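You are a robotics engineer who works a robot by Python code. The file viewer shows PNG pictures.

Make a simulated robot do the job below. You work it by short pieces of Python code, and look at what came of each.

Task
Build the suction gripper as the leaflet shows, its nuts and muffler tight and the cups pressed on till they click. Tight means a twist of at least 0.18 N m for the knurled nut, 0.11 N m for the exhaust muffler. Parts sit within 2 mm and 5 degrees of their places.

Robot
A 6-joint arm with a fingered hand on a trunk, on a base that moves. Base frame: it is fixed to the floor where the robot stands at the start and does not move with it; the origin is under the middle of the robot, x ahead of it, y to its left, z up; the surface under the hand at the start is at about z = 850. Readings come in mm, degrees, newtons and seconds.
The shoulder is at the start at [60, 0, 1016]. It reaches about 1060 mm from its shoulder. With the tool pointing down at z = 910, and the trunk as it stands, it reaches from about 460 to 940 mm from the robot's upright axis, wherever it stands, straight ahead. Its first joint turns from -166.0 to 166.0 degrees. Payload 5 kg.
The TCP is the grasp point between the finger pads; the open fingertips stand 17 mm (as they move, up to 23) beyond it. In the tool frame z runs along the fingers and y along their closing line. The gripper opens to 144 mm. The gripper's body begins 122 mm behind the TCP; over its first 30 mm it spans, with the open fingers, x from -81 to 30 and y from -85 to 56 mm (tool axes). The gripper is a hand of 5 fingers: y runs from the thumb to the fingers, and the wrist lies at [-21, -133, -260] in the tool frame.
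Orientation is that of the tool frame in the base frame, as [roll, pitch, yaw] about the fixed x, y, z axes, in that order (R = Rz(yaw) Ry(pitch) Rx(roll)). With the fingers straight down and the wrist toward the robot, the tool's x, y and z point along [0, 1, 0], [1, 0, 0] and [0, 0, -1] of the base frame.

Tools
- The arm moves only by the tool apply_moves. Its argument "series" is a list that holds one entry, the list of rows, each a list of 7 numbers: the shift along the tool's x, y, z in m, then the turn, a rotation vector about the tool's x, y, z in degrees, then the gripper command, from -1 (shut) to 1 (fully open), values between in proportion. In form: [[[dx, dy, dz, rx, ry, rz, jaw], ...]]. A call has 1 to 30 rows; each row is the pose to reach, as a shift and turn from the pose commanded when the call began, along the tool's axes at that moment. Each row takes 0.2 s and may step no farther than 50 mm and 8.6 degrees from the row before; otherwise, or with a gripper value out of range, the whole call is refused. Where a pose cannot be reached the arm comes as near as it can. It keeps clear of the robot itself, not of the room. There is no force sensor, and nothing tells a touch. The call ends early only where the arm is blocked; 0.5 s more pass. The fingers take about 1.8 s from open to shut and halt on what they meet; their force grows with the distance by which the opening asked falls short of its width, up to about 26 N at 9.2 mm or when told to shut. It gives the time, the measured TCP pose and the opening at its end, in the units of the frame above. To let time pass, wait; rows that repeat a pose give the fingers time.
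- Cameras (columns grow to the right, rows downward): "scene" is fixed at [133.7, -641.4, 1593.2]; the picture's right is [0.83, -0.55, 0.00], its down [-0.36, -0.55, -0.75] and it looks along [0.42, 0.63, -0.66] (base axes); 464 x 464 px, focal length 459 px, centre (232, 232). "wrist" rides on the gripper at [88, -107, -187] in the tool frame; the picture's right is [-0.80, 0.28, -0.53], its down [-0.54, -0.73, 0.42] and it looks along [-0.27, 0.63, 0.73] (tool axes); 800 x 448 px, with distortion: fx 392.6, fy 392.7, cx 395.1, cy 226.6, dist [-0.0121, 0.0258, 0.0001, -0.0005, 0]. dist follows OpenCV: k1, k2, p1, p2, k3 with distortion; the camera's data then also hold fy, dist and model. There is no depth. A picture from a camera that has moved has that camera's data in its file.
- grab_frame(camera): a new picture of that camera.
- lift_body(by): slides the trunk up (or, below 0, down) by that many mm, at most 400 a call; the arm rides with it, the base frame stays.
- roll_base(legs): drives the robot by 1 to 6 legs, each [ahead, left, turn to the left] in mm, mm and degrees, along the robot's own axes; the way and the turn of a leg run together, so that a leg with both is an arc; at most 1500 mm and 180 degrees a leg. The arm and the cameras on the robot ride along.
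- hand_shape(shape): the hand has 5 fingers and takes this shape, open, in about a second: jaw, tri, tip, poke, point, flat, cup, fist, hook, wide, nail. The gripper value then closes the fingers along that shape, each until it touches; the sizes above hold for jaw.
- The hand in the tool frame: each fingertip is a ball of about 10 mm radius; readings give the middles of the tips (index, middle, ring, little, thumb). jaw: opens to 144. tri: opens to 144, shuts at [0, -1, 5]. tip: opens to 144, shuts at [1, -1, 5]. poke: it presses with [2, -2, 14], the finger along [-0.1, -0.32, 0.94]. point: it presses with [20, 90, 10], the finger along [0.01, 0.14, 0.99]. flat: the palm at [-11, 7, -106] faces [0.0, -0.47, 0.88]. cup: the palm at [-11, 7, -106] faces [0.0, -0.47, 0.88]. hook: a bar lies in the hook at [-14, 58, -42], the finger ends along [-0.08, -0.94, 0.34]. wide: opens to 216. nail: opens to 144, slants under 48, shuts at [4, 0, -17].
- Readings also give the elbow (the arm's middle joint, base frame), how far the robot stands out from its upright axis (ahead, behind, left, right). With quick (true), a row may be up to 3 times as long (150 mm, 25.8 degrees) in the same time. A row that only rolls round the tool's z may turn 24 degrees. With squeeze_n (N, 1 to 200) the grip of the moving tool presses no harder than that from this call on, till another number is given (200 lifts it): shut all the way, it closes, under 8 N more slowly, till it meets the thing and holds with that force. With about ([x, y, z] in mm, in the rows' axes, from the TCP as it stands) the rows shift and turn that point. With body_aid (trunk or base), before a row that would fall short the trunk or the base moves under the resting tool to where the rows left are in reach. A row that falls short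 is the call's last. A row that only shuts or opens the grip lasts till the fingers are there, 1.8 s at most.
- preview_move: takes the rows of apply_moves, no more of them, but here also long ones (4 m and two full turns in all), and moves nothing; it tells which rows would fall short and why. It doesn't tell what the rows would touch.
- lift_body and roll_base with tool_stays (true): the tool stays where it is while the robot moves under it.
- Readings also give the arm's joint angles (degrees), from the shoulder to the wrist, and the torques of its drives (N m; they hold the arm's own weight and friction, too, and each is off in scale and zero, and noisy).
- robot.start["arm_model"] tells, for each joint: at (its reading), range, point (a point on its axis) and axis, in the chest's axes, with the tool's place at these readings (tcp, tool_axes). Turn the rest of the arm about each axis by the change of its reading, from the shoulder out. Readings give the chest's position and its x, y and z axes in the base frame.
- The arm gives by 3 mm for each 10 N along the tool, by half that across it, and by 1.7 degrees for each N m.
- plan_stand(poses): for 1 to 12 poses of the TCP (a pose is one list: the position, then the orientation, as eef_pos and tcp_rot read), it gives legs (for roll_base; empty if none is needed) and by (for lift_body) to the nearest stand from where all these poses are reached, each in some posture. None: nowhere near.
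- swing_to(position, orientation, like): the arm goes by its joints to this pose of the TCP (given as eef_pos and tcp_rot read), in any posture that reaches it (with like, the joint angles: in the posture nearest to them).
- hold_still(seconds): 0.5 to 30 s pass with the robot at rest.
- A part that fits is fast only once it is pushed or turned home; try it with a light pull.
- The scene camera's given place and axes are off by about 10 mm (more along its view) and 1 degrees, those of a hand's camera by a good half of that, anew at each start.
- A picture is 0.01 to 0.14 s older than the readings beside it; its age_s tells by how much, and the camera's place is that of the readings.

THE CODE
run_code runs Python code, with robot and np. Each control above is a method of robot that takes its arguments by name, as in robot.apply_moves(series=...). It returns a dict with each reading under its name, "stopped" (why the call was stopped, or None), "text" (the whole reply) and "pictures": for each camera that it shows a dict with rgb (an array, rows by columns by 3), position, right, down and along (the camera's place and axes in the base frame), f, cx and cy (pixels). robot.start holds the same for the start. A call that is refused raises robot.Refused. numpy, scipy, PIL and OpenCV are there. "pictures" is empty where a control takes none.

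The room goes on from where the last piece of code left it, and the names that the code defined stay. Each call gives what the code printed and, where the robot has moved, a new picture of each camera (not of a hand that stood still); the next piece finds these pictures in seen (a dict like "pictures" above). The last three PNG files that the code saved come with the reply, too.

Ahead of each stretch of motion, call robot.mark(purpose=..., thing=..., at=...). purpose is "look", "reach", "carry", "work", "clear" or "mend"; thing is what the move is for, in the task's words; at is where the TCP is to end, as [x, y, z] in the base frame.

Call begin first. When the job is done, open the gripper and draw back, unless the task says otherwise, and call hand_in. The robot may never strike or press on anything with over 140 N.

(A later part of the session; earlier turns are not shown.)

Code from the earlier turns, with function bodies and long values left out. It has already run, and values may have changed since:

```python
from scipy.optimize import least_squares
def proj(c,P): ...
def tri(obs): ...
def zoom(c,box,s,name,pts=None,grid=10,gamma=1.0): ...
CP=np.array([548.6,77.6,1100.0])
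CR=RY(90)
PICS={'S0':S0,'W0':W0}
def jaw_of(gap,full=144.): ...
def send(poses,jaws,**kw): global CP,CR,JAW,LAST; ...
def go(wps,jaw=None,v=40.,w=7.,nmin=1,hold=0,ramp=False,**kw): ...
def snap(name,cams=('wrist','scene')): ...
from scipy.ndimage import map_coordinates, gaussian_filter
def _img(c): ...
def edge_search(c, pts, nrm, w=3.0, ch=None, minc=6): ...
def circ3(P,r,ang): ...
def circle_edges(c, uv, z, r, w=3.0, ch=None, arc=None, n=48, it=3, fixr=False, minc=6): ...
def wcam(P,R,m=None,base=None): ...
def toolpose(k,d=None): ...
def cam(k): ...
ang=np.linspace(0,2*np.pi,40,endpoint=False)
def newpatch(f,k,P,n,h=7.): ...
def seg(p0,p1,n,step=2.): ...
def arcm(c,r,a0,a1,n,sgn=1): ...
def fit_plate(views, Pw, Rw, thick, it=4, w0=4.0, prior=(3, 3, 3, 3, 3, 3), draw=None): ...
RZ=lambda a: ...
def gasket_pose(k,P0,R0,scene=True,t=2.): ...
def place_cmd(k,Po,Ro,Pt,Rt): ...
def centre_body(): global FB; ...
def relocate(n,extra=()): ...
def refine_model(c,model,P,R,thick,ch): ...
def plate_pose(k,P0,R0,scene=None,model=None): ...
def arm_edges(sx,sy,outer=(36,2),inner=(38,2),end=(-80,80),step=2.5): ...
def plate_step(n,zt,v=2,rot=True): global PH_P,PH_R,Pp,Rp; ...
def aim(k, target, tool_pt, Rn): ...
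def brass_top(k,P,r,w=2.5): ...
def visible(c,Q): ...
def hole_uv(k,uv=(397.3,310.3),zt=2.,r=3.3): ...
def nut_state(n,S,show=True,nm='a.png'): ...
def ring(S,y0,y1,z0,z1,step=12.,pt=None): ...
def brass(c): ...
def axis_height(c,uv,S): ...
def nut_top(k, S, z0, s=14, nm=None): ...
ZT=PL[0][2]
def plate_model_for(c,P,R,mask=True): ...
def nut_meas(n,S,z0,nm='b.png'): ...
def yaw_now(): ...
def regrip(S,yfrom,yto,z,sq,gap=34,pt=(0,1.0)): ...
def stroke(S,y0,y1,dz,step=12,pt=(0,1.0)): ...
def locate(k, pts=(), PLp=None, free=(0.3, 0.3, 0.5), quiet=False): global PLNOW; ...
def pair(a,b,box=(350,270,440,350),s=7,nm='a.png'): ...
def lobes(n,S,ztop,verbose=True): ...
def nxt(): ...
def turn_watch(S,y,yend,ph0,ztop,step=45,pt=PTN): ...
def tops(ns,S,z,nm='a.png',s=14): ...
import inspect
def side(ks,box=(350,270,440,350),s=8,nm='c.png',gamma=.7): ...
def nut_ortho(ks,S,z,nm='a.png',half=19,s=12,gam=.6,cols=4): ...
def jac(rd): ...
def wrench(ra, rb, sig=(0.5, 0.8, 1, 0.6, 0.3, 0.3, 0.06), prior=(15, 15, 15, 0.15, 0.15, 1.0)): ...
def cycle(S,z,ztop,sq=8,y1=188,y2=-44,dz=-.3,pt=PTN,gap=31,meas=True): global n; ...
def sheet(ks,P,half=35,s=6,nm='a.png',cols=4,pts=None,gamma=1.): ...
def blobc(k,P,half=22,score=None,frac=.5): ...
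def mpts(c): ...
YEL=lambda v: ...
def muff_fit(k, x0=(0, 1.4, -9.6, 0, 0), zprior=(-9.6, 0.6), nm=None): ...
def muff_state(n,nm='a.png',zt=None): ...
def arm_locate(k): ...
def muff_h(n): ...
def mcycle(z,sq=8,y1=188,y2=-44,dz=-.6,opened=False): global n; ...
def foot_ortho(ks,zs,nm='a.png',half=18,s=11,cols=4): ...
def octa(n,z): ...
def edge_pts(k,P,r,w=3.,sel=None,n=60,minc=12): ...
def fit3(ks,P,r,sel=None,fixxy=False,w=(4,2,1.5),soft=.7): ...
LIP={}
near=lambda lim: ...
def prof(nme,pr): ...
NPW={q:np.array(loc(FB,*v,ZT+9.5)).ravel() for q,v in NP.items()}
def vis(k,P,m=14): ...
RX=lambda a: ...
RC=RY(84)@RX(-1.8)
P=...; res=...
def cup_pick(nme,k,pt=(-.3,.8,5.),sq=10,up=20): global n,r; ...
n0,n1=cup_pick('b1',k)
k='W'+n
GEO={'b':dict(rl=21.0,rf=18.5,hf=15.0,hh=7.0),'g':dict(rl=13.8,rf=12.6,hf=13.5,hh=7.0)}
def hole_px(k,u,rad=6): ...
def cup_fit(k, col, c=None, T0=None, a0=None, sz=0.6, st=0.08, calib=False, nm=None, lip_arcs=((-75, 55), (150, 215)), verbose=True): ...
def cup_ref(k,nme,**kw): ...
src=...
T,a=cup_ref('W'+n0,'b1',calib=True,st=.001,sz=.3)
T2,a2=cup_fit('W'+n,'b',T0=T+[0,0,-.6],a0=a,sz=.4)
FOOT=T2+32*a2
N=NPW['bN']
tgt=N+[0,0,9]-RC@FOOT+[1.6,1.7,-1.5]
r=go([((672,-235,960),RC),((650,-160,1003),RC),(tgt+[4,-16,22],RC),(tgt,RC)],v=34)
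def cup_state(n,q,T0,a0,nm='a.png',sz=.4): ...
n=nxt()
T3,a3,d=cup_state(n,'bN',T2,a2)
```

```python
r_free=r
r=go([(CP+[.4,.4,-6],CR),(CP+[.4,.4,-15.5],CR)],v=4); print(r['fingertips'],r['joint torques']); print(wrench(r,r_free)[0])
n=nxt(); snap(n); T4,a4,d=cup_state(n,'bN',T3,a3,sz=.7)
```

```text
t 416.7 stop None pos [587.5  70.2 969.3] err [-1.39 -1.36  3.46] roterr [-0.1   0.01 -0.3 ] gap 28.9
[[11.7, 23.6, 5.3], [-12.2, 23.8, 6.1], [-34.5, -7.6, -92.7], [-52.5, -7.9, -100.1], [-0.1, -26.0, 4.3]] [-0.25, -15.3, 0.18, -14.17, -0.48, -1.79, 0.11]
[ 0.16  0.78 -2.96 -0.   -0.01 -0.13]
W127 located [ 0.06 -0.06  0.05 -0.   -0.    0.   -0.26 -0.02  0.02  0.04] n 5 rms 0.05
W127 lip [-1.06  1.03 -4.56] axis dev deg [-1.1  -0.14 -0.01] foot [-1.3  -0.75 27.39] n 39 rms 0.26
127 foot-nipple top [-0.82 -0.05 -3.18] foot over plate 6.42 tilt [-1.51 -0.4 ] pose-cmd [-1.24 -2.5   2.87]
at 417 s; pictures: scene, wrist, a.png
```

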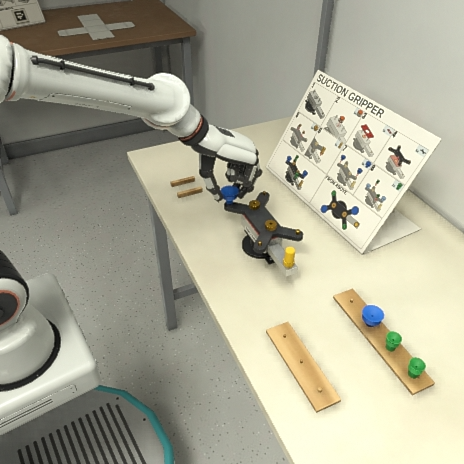

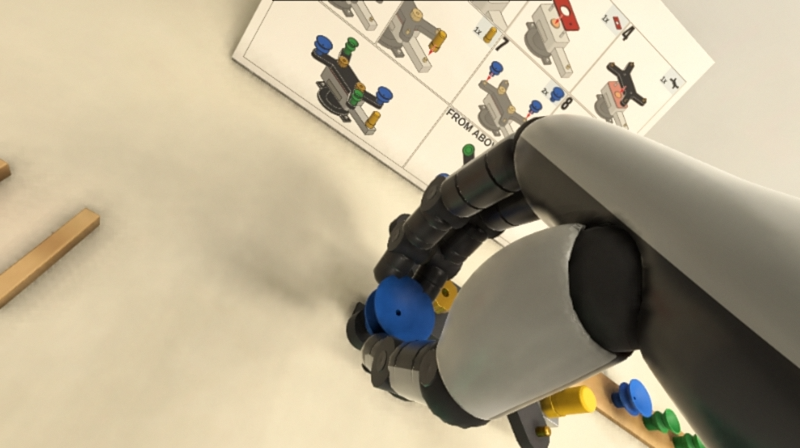

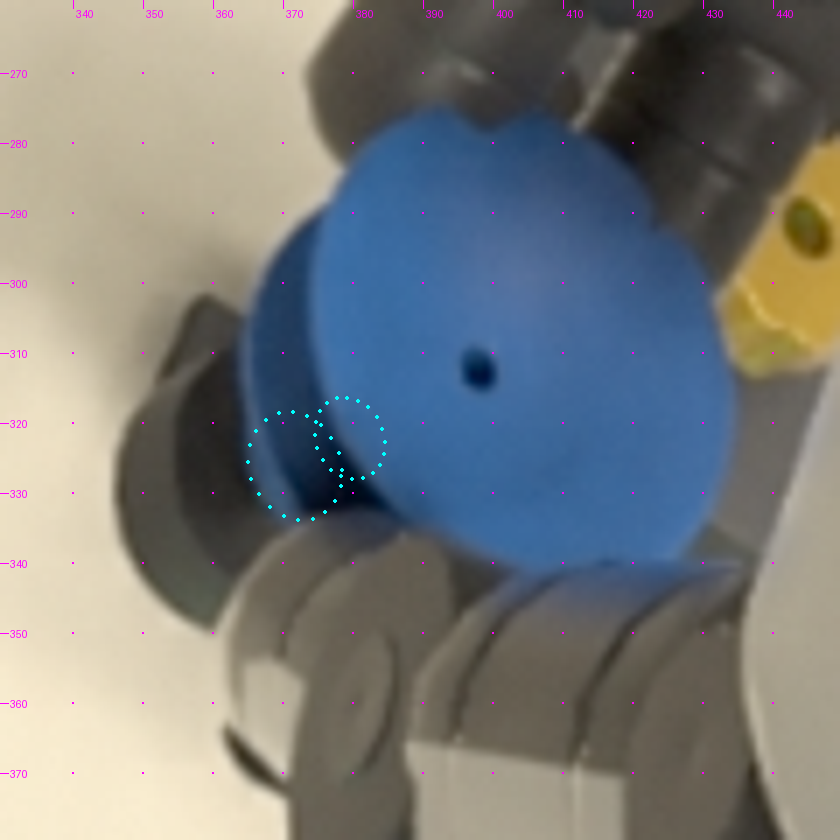

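```python
robot.mark(purpose="work",thing="first blue cup",at=[588.0,68.5,963.5])
ks=[n]
for dz in (-5,-4):
    r=go([(CP+[0,0,dz],CR)],v=2.5,squeeze_n=18); print(r['fingertips'],r['joint torques']); print(wrench(r,r_free)[0])
    n=nxt(); snap(n); T4,a4,d=cup_state(n,'bN',T4,a4,sz=1.); ks.append(n)
side(ks,box=(335,260,445,370),s=5,gamma=.7)
```

```text
t 417.7 stop None pos [588.2  69.2 966. ] err [-0.69 -2.36  5.16] roterr [-0.11 -0.09 -0.3 ] gap 28.1
[[13.2, 22.0, 4.8], [-13.3, 23.0, 4.4], [-36.3, -5.8, -92.9], [-51.7, -7.5, -100.8], [-1.0, -25.2, 4.1]] [-0.36, -11.69, -0.03, -11.89, -0.38, -1.27, 0.02]
[ 1.54  1.05 -9.02 -0.01  0.01 -0.08]
W128 located [-0.12  0.74 -0.26  0.01  0.   -0.   -0.27  0.03 -0.13  0.09] n 5 rms 0.07
W128 lip [-0.48 -0.52 -7.28] axis dev deg [1.52 0.67 0.02] foot [ 0.13 -1.93 24.68] n 40 rms 0.25
128 foot-nipple top [-1.65  1.37 -3.55] foot over plate 6.05 tilt [-0.54  1.03] pose-cmd [-1.03 -2.64  4.83]
t 418.4 stop None pos [588.4  69.7 963. ] err [-0.49 -1.86  6.16] roterr [-0.11 -0.09 -0.3 ] gap 28.0
[[13.2, 22.0, 4.8], [-13.3, 23.0, 4.4], [-36.3, -5.8, -92.9], [-51.7, -7.5, -100.8], [-1.0, -25.2, 4.1]] [0.04, -12.63, -0.37, -12.24, -0.58, -1.49, 0.17]
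[ 2.05  0.57 -8.07 -0.01 -0.01 -0.26]
W129 located [-0.16  0.28 -0.19  0.    0.   -0.   -0.26  0.04 -0.06 -0.05] n 4 rms 0.12
W129 lip [-0.55 -0.61 -7.22] axis dev deg [0.08 0.48 0.02] foot [ 0.1  -1.75 24.76] n 41 rms 0.2
129 foot-nipple top [-1.66  1.78 -6.28] foot over plate 3.32 tilt [-0.07  1.06] pose-cmd [-1.22 -2.18  6.18]
at 418 s; pictures: scene, wrist, a.png, c.png
```

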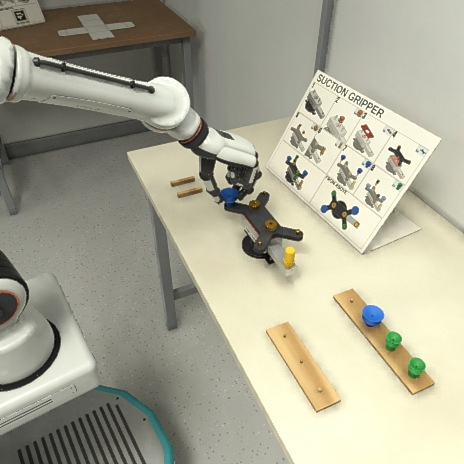

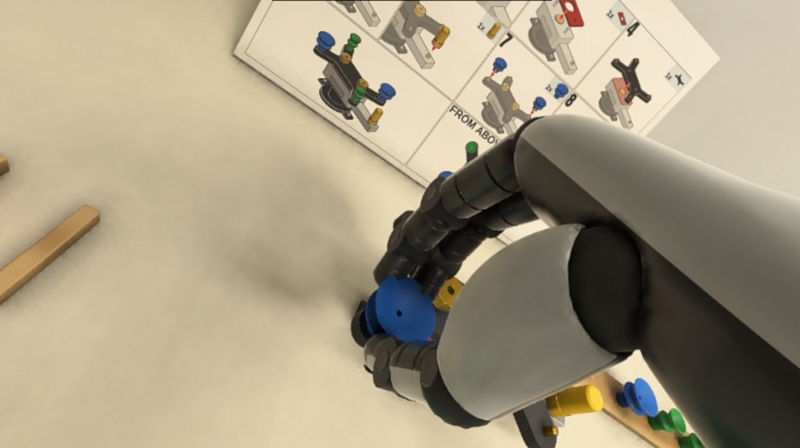

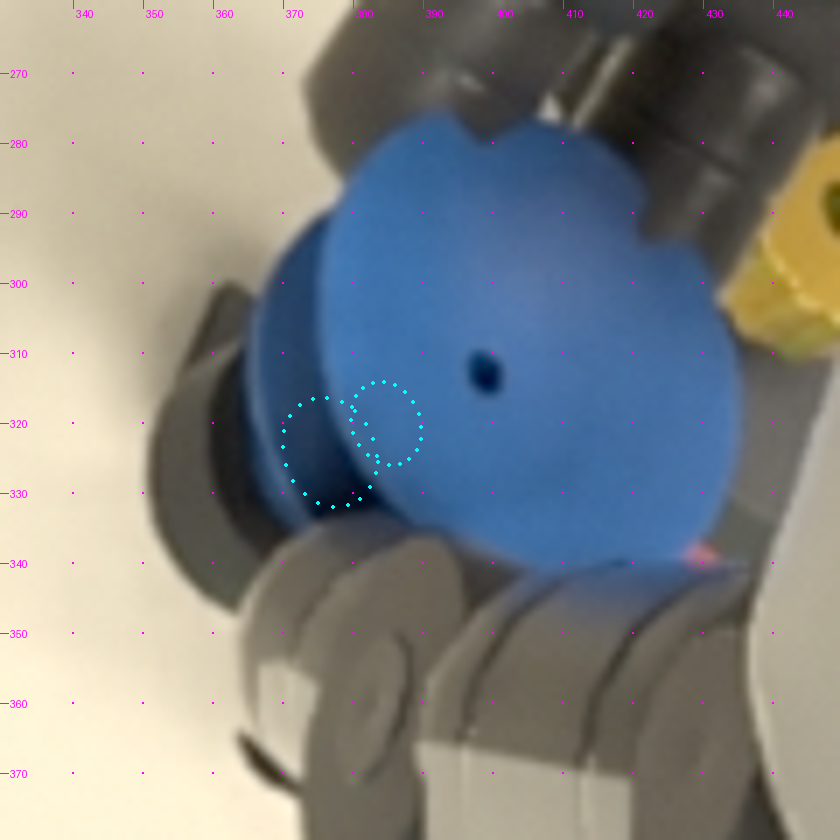

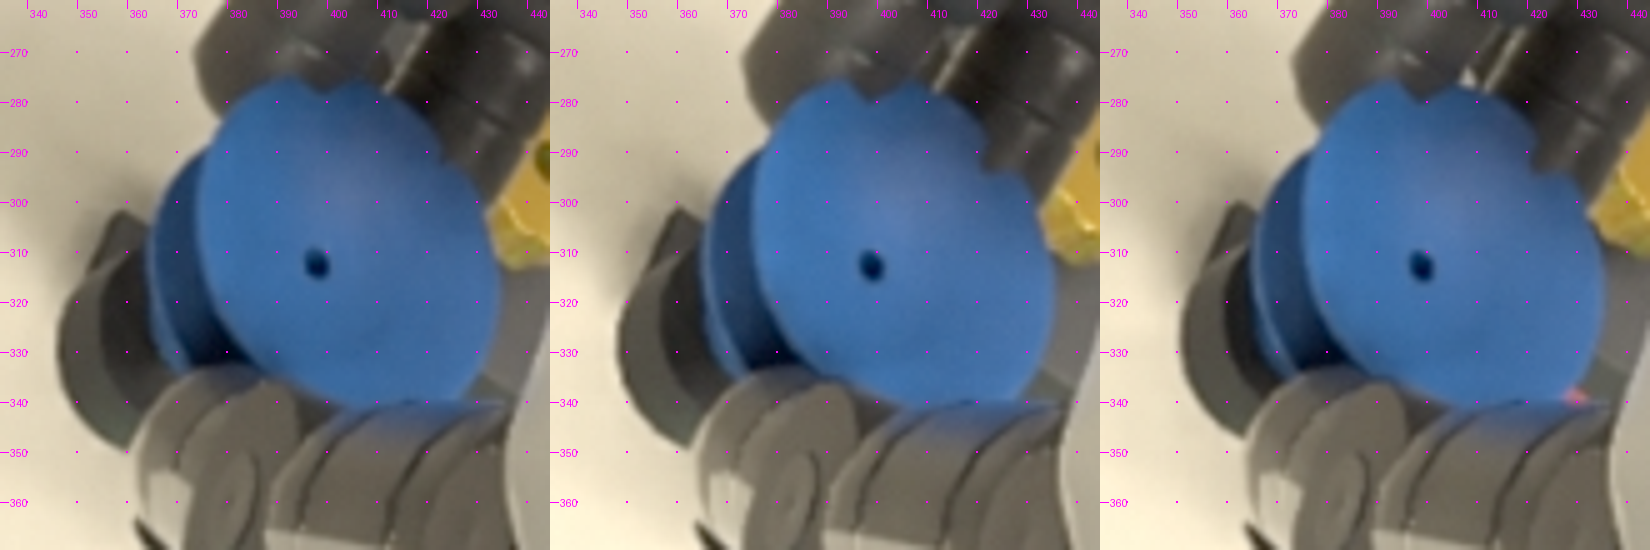

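```python
def cup_h(n,q,u=(398.5,312.5)):
    k='W'+n; locate(k,quiet=True); c=cam(k); hp=hole_px(k,u); h=axis_height(c,hp,NPW[q]); G=GEO[q[0]]
    print(n,'foot over plate',round(h[0]+G['hh']-32-ZT,2),'side',np.round(h[1],2),'hole px',hp,'TCP over plate',round(toolpose(k)[0][2]-ZT,2),'cmd',round(PICS[k]['cmd'][0][2]-ZT,2)); return h[0]+G['hh']-32-ZT
for k_ in ks: cup_h(k_,'bN')
r=go([(CP+[0,0,-3.5],CR)],v=2.5); print(r['joint torques']); print(wrench(r,r_free)[0])
n=nxt(); snap(n,('wrist',)); cup_h(n,'bN'); ks=[n]
r=go([(CP+[0,0,10.0],CR)],v=3); print(r['joint torques']); print(wrench(r,r_free)[0])
n=nxt(); snap(n); cup_h(n,'bN'); ks.append(n)
side(ks,box=(335,260,445,370),s=7,gamma=.7)
```

```text
127 foot over plate 6.04 side 0.0 hole px [397.98 312.68] TCP over plate 33.81 cmd 30.95
128 foot over plate 3.97 side -0.34 hole px [398.89 312.99] TCP over plate 30.78 cmd 25.95
129 foot over plate 0.69 side -0.19 hole px [398.87 313.08] TCP over plate 28.12 cmd 21.95
t 419.0 stop None pos [587.7  69.7 960.7] err [-1.19 -1.86  7.36] roterr [-0.13 -0.29 -0.1 ] gap 28.0
[-1.91, -9.61, -0.13, -11.4, -0.19, -1.38, 0.14]
[  3.95   3.94 -12.62  -0.04   0.03  -0.07]
130 foot over plate -0.7 side -0.39 hole px [398.98 313.32] TCP over plate 25.87 cmd 18.45
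t 420.0 stop None pos [588.   68.4 963. ] err [-0.89 -3.16 -0.34] roterr [-0.19  0.12 -0.3 ] gap 27.1
[-0.99, -19.24, -0.66, -17.37, -0.34, -2.37, 0.36]
[-1.16  2.21  4.19 -0.   -0.02 -0.28]
131 foot over plate -0.41 side -0.53 hole px [397.8  313.22] TCP over plate 27.55 cmd 28.45
at 420 s; pictures: scene, wrist, c.png
```

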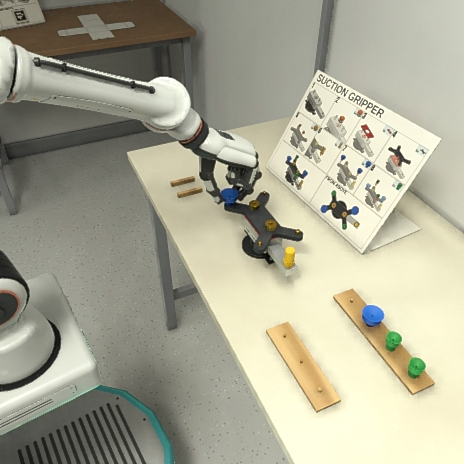

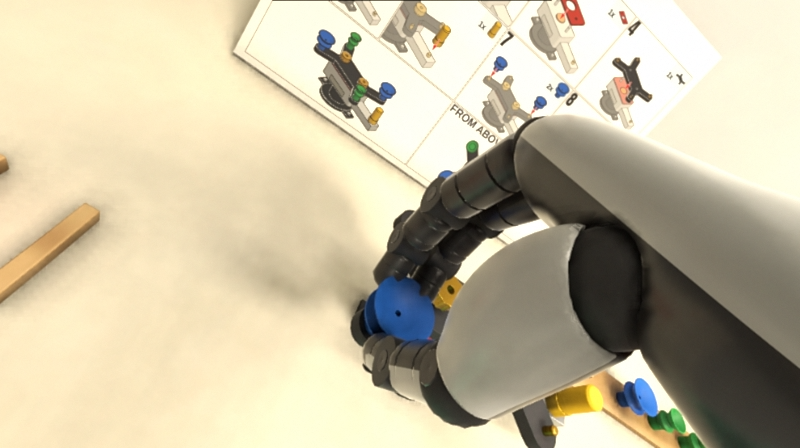

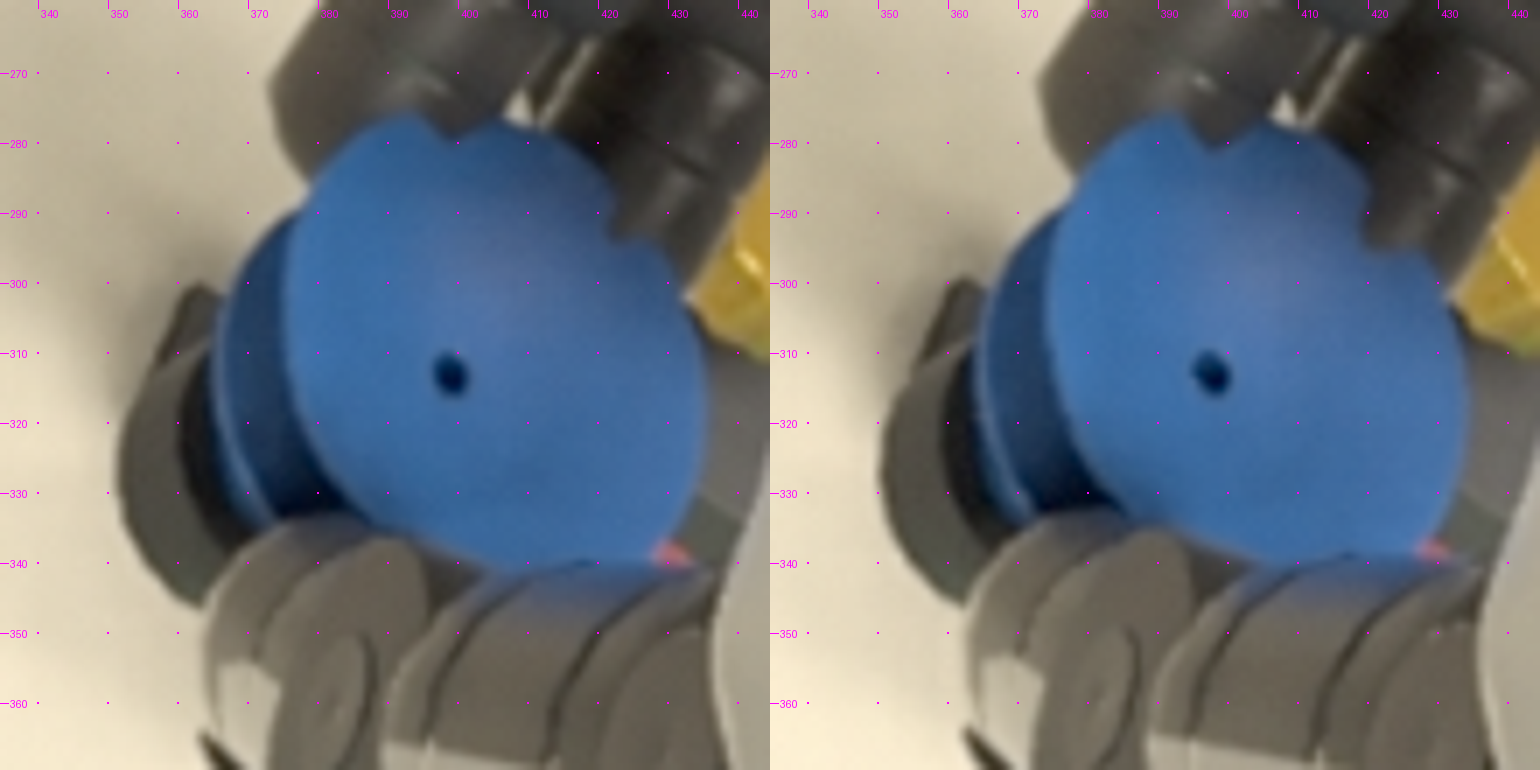

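```python
r=go([(CP+[0,0,-16.0],CR)],v=4,squeeze_n=22); print(r['fingertips'],r['joint torques']); print(wrench(r,r_free)[0])
n=nxt(); snap(n); cup_h(n,'bN'); ks=['130',n]
def edge_gap(n):
    im=gaussian_filter(_img(PICS['W'+n]).mean(2),.5); out=[]
    for y in range(323,332):
        xs=np.arange(340,360,.05); v=map_coordinates(im,[np.full(len(xs),y),xs],order=1); g=v[:-20]-v[20:]; out.append(xs[g.argmax()+10])
    return hole_px('W'+n,(398.5,313))[0]-np.mean(out)
for k_ in ['127','128','129','130','131',n]: print(k_,round(edge_gap(k_),2))
side(ks,box=(335,260,445,370),s=7,gamma=.7)
```

```text
t 421.2 stop None pos [587.4  70.  962.1] err [-1.49 -1.56 14.76] roterr [-0.04 -0.4  -0.1 ] gap 28.0
[[12.0, 20.4, 4.8], [-13.2, 21.4, 4.2], [-36.3, -5.8, -92.9], [-51.7, -7.5, -100.8], [0.1, -25.8, 3.8]] [-0.87, -6.37, -0.32, -7.44, -0.35, -0.85, 0.04]
[  4.76   2.29 -19.73  -0.02  -0.01  -0.12]
132 foot over plate -1.1 side -0.8 hole px [399.1  313.79] TCP over plate 26.39 cmd 12.45
127 52.26
128 51.17
129 48.37
130 47.48
131 47.52
132 47.6
at 421 s; pictures: scene, wrist, c.png
```

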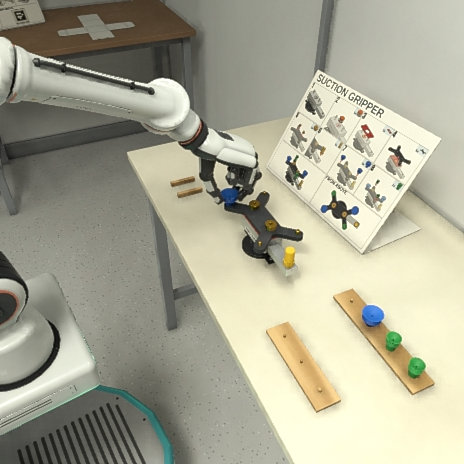

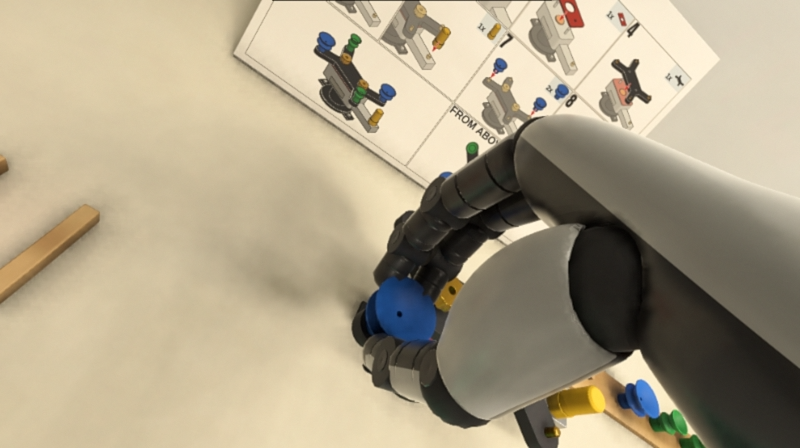

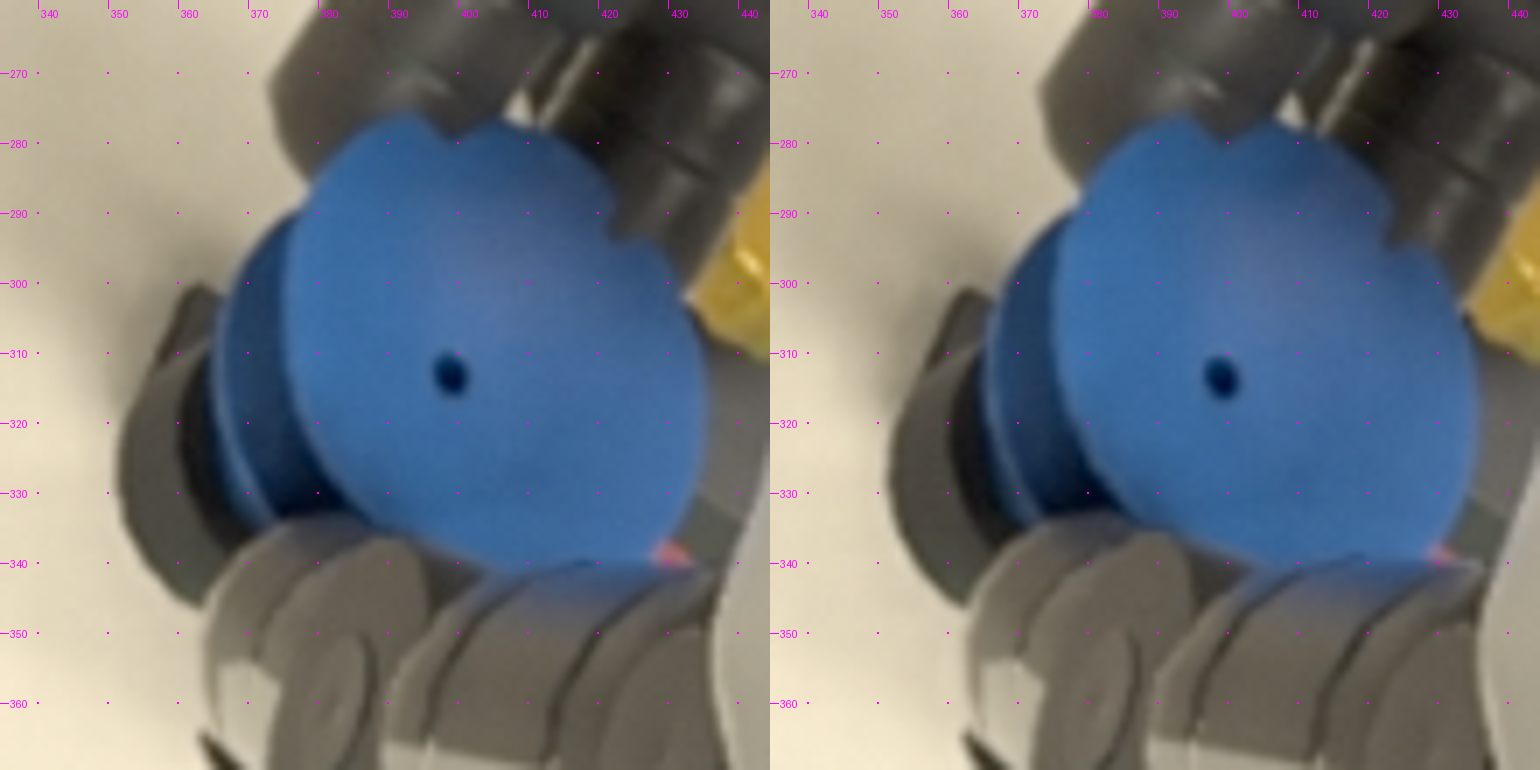

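```python
def cup_release(gap,zc=25.6):
    global r
    r=go([(np.r_[CP[:2],ZT+zc],CR)],v=6)
    r=send([(CP,CR)],[jaw_of(gap)])
robot.mark(purpose="clear",thing="first blue cup",at=[588.0,69.0,1000.0])
cup_release(54)
n=nxt(); snap(n,('wrist',)); cup_h(n,'bN'); nB1=n
robot.mark(purpose="reach",thing="second blue cup",at=[671.5,-324.5,887.0])
r=go([(CP+[0,0,36],RC),((612,0,1002),RC),((662,-225,975),RC),((671,-312,938),RC),((671.4,-322,917),RC)],v=36)
n=nxt(); snap(n); k='W'+n; c=cam(k); L=LIP['b2']; u=proj(c,L[:3])[0]
zoom(c,(u[0]-60,u[1]-60,u[0]+60,u[1]+60),6,'a.png',pts=proj(c,circ3(L[:3],L[3],ang)),gamma=.8)
zoom(PICS['S'+n],(205,165,315,285),8,'b.png')
```

```text
t 422.2 stop None pos [587.9  69.4 963. ] err [-0.99 -2.16  2.51] roterr [-0.1   0.01 -0.2 ] gap 27.4
t 423.9 stop None pos [588.2  68.7 960.3] err [-0.69 -2.86 -0.19] roterr [-0.1   0.01 -0.2 ] gap 54.3
133 foot over plate -0.67 side -0.53 hole px [399.19 312.98] TCP over plate 25.62 cmd 25.6
t 428.1 stop None pos [ 670.1 -323.8  920. ] err [-1.3 -1.8  3. ] roterr [-0.  -0.  -0.2] gap 54.3
at 428 s; pictures: scene, wrist, a.png, b.png
```

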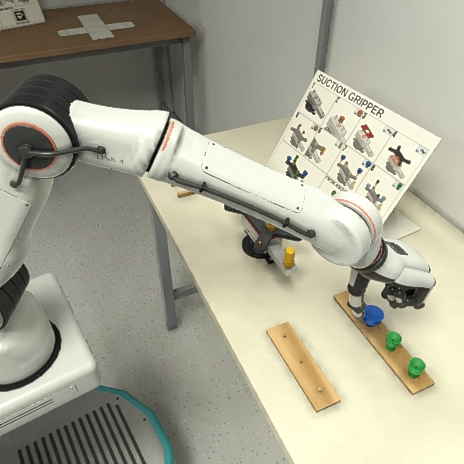

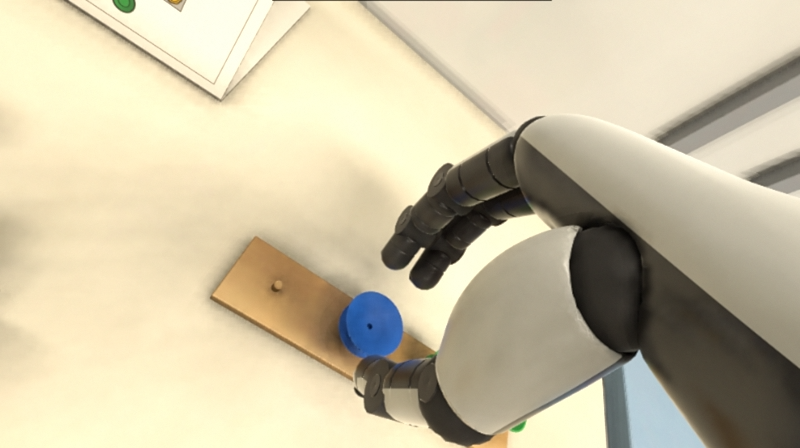

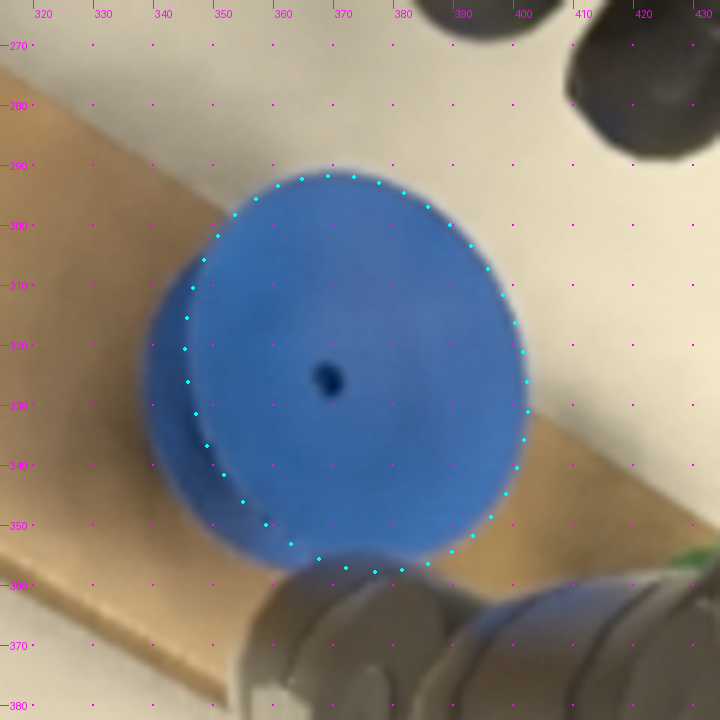

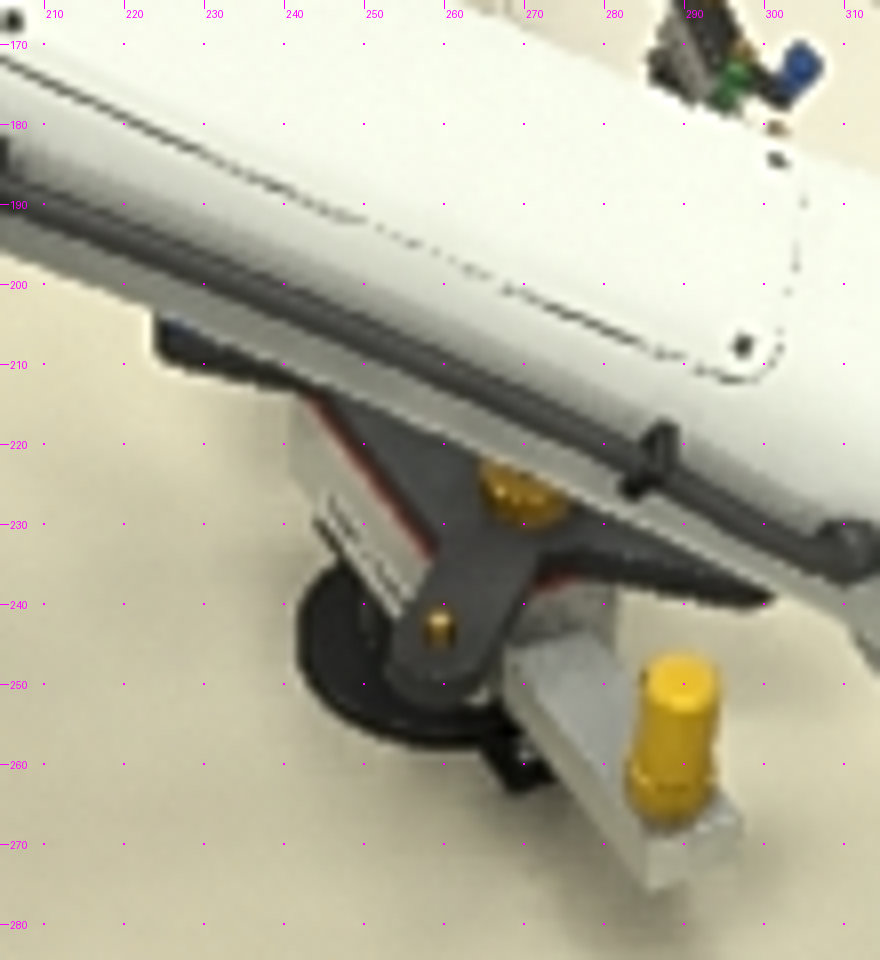

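```python
n0,n1=cup_pick('b2',k)
robot.mark(purpose="carry",thing="second blue cup",at=[658.0,-99.0,963.0])
if r['finger_gap']>15:
    r=go([(CP+[0,0,20],CR)],v=6,nmin=3); print(r['fingertips'])
n=nxt(); snap(n); k='W'+n
T,a=cup_ref('W'+n0,'b2',st=.001,sz=.5); T1,a1=cup_fit('W'+n1,'b',T0=T,a0=a); T2,a2=cup_fit('W'+n,'b',T0=T+[0,0,-.4],a0=a,sz=.4)
side([n0,n1,n],box=(345,260,445,360),s=6,gamma=.8)
```

```text
lip at [ 672.44 -324.55  889.79] 0.06973010853183986
cmd [ 672.14 -322.43  885.7 ]
t 429.3 stop None pos [ 673.3 -324.4  887.9] err [ 1.16 -1.97  2.2 ] roterr [-0.  -0.  -0.2] gap 54.3
t 430.8 stop None pos [ 673.3 -324.4  888.3] err [ 1.16 -1.97  2.6 ] roterr [-0.  -0.  -0.2] gap 28.0
[[11.4, 23.4, 6.1], [-12.8, 21.7, 6.6], [-35.2, -8.8, -82.1], [-51.0, -11.1, -90.2], [0.0, -27.2, 4.1]]
t 432.1 stop None pos [ 671.2 -324.2  906.6] err [-0.94 -1.77  0.9 ] roterr [-0.  -0.  -0.2] gap 28.1
[[12.0, 22.5, 5.0], [-13.0, 20.7, 5.7], [-35.4, -6.8, -93.0], [-52.4, -7.7, -100.0], [0.0, -27.2, 4.1]]
W135 lip [-0.03  0.07 -2.35] axis dev deg [ 0.03 -0.01 -0.  ] foot [-0.02 -0.87 29.64] n 43 rms 0.17
W136 lip [ 1.3  -0.31 -3.4 ] axis dev deg [-0.25 -0.47 -0.02] foot [ 1.17 -1.51 28.58] n 44 rms 0.21
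W137 lip [ 0.85  0.25 -2.49] axis dev deg [-0.34 -0.33 -0.01] foot [ 0.67 -0.86 29.49] n 40 rms 0.19
at 432 s; pictures: scene, wrist, c.png
```

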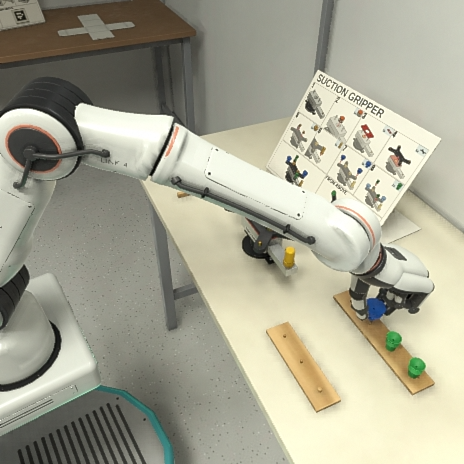

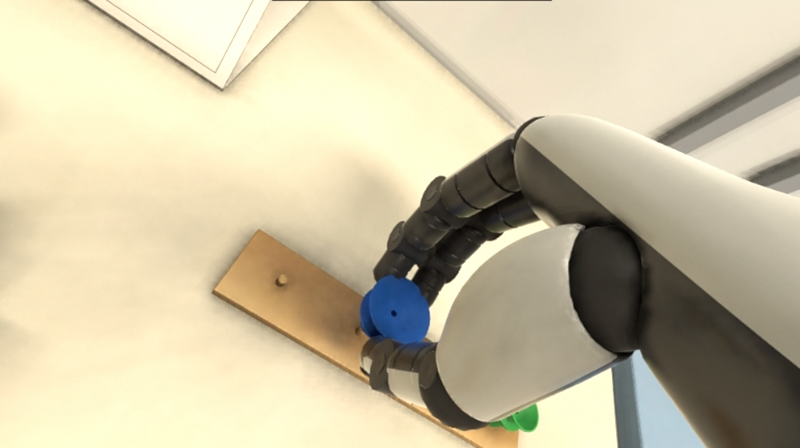

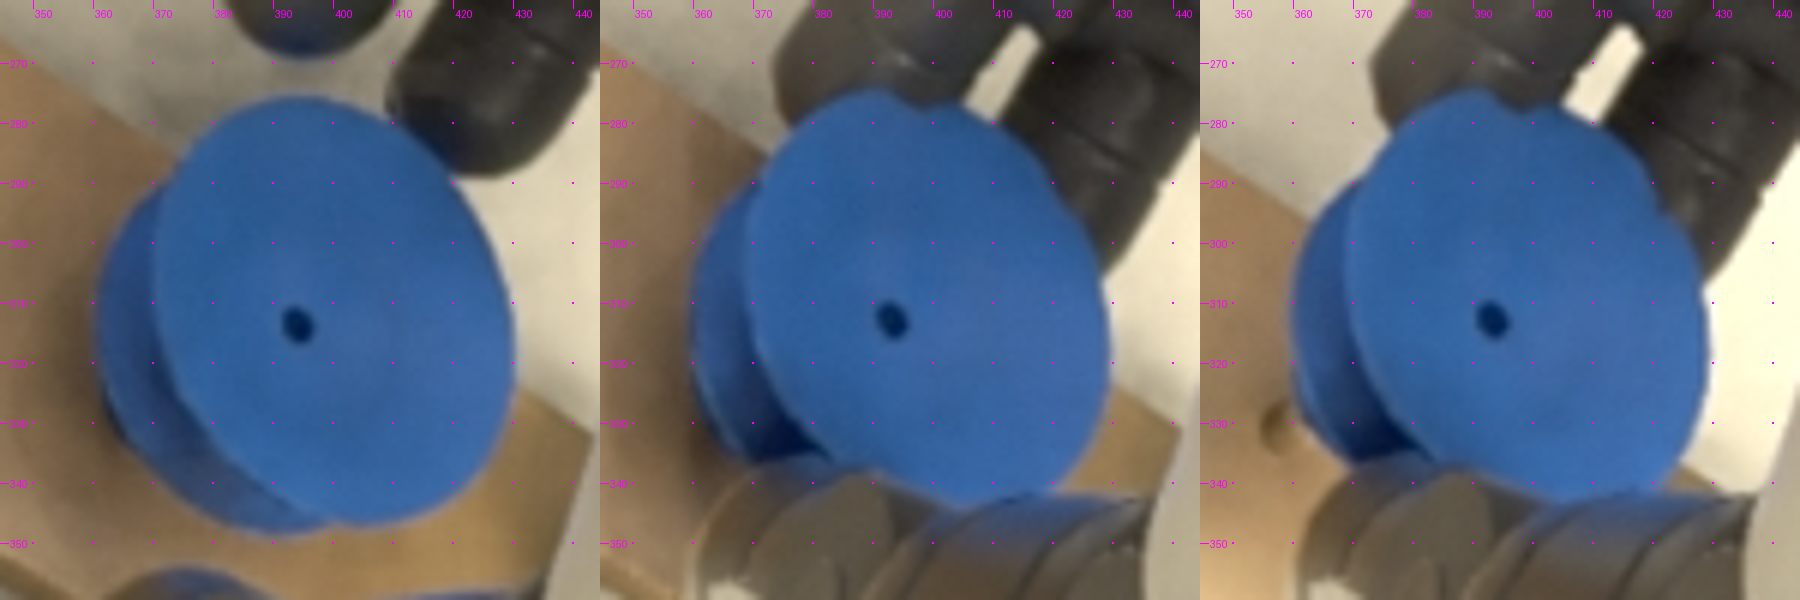

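```python
FOOT=T2+32*a2; N=NPW['bF']; tgt=N+[0,0,9]-RC@FOOT+[1.5,2.2,-1.7]; print(tgt)
r=go([((670,-295,955),RC),((664,-190,998),RC),(tgt+[1,-16,18],RC),(tgt,RC)],v=32); print(r['fingertips'],r['joint torques']); r_free=r
n=nxt(); snap(n); T3,a3,d=cup_state(n,'bF',T2,a2,sz=.25)
```

```text
[659.9  -97.66 981.29]
t 435.2 stop None pos [659.  -98.7 984.1] err [-0.9  -1.04  2.81] roterr [0.43 0.26 0.2 ] gap 27.8
[[12.0, 22.5, 5.0], [-13.0, 20.7, 5.7], [-34.8, -5.8, -92.0], [-53.3, -6.8, -99.7], [0.0, -27.2, 4.1]] [0.1, -22.67, -0.64, -17.0, 0.4, -1.77, 0.07]
W138 located [-0.38  0.92 -0.29 -0.03 -0.02  0.01 -0.16  0.08 -0.14 -0.1 ] n 99 rms 0.09
W138 lip [ 0.61  0.27 -2.76] axis dev deg [ 1.06 -0.34 -0.02] foot [ 1.02 -1.03 29.21] n 40 rms 0.18
138 foot-nipple top [-0.18  1.28  9.02] foot over plate 18.62 tilt [-0.64  1.14] pose-cmd [-1.44 -1.47  1.44]
at 435 s; pictures: scene, wrist, a.png
```

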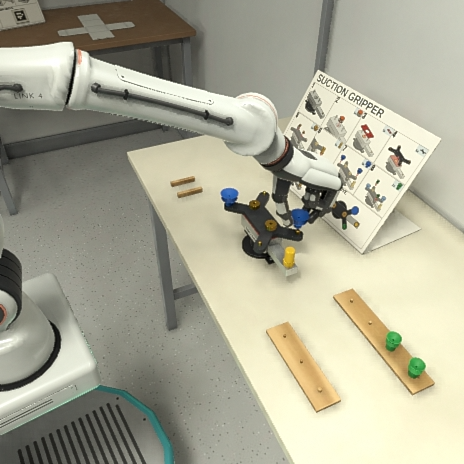

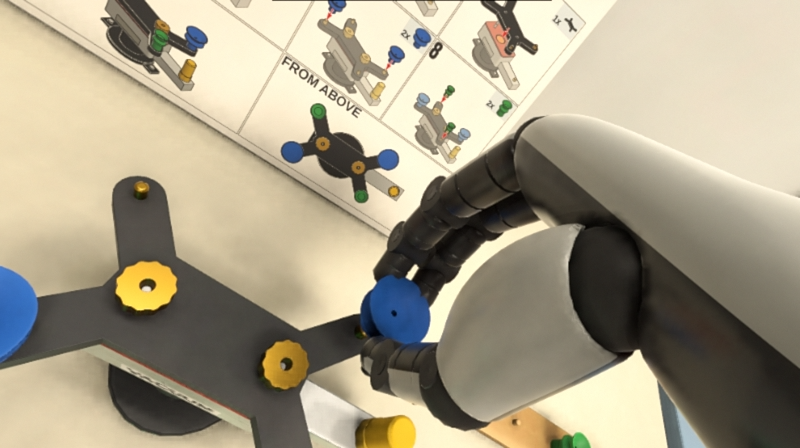

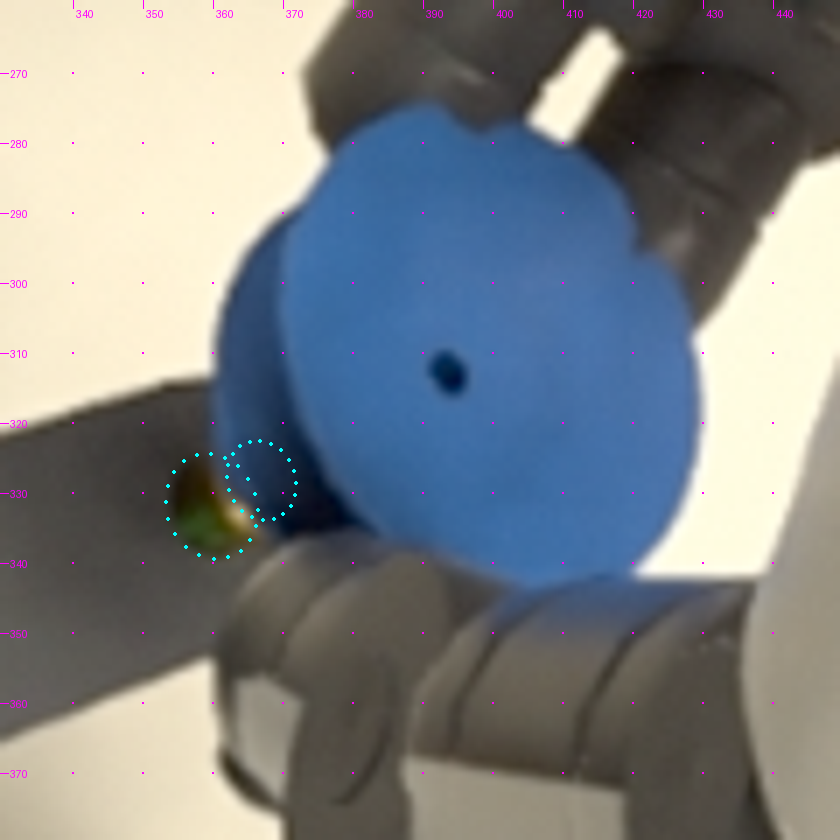

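```python
def cup_on(q,corr,h,u,sq=20):
    global r,n
    r=go([(CP+[corr[0],corr[1],-(h-3.5)],CR),(CP+[corr[0],corr[1],-h-4.5],CR)],v=4); w=wrench(r,r_free)[0]; print(w)
    n=nxt(); snap(n,('wrist',)); return cup_h(n,q,u),w
def cup_press(q,u,zlow=14.,zpull=28.8,sq=20):
    global r,n
    r=go([(np.r_[CP[:2],ZT+zlow],CR)],v=3,squeeze_n=sq); w=wrench(r,r_free)[0]; print('press',w,r['fingertips'][0],r['fingertips'][4])
    n=nxt(); snap(n,('wrist',)); h1=cup_h(n,q,u); n1=n
    return h1,n1
def cup_pull(q,u,zpull):
    global r,n
    r=go([(np.r_[CP[:2],ZT+zpull],CR)],v=4); w=wrench(r,r_free)[0]; print('pull',w)
    n=nxt(); snap(n); return cup_h(n,q,u)
u=(393.7,313)
h,w=cup_on('bF',(.1,-1.0),9.0,u); ks=[n]
if h<7.6 and abs(w[2])<7:
    robot.mark(purpose="work",thing="second blue cup",at=[658.5,-99.5,962.0])
    h1,n1=cup_press('bF',u); ks.append(n)
    if h1<1.0:
        h2=cup_pull('bF',u,29.2); ks.append(n)
side(ks,box=(335,260,445,370),s=5,gamma=.7)
```

```text
t 436.5 stop None pos [ 658.6 -101.7  970. ] err [-1.4  -3.04  2.21] roterr [ 0.07 -0.31  0.1 ] gap 27.9
[-0.17  0.17 -3.66 -0.02 -0.02  0.05]
139 foot over plate 8.34 side -0.68 hole px [394.01 312.82] TCP over plate 35.86 cmd 32.9
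at 437 s; pictures: scene, wrist, c.png
```

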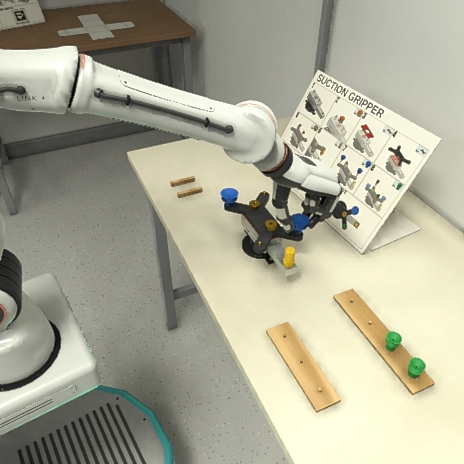

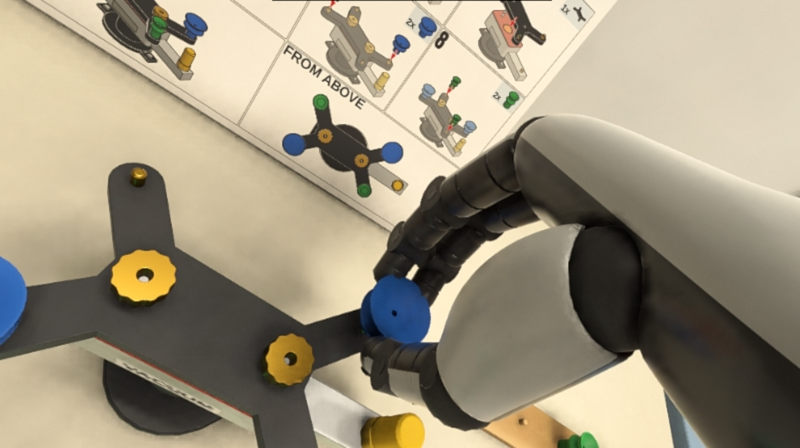

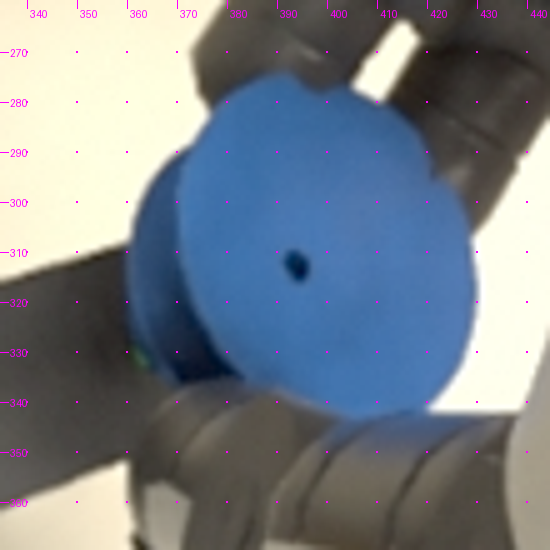

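```python
T4,a4,d=cup_state(n,'bF',T3,a3,sz=.25)
print(toolpose('W138')[0],toolpose('W139')[0],NPW['bF'])
for kk in ['W138','W139']:
    c=cam(kk); print(kk,[ (q,proj(c,NPW[q])[0].round(1)) for q in NPW])
side(['138','139'],box=(340,300,390,350),s=14,gamma=.6)
```

```text
W139 located [-0.17  0.82  1.12 -0.01 -0.02  0.   -0.2   0.04 -0.13 -0.12] n 94 rms 0.1
W139 lip [ 0.57  0.38 -2.9 ] axis dev deg [ 0.01 -0.05 -0.  ] foot [ 0.99 -0.95 29.07] n 40 rms 0.21
139 foot-nipple top [ 0.3  -0.9  -2.82] foot over plate 6.78 tilt [-0.29  0.88] pose-cmd [-1.34 -2.46  2.96]
[658.45 -99.13 982.74] [ 658.66 -101.13  970.75] [658.53 -99.2  944.49]
W138 [('bN', array([-35.2, 332.4])), ('bF', array([366.9, 328.1])), ('gF', array([140.9, 186. ])), ('gN', array([303.1, 488.2]))]
W139 [('bN', array([-52.6, 322.5])), ('bF', array([373.3, 322.5])), ('gF', array([138.1, 172.3])), ('gN', array([309., 489.]))]
at 437 s; pictures: a.png, c.png
```

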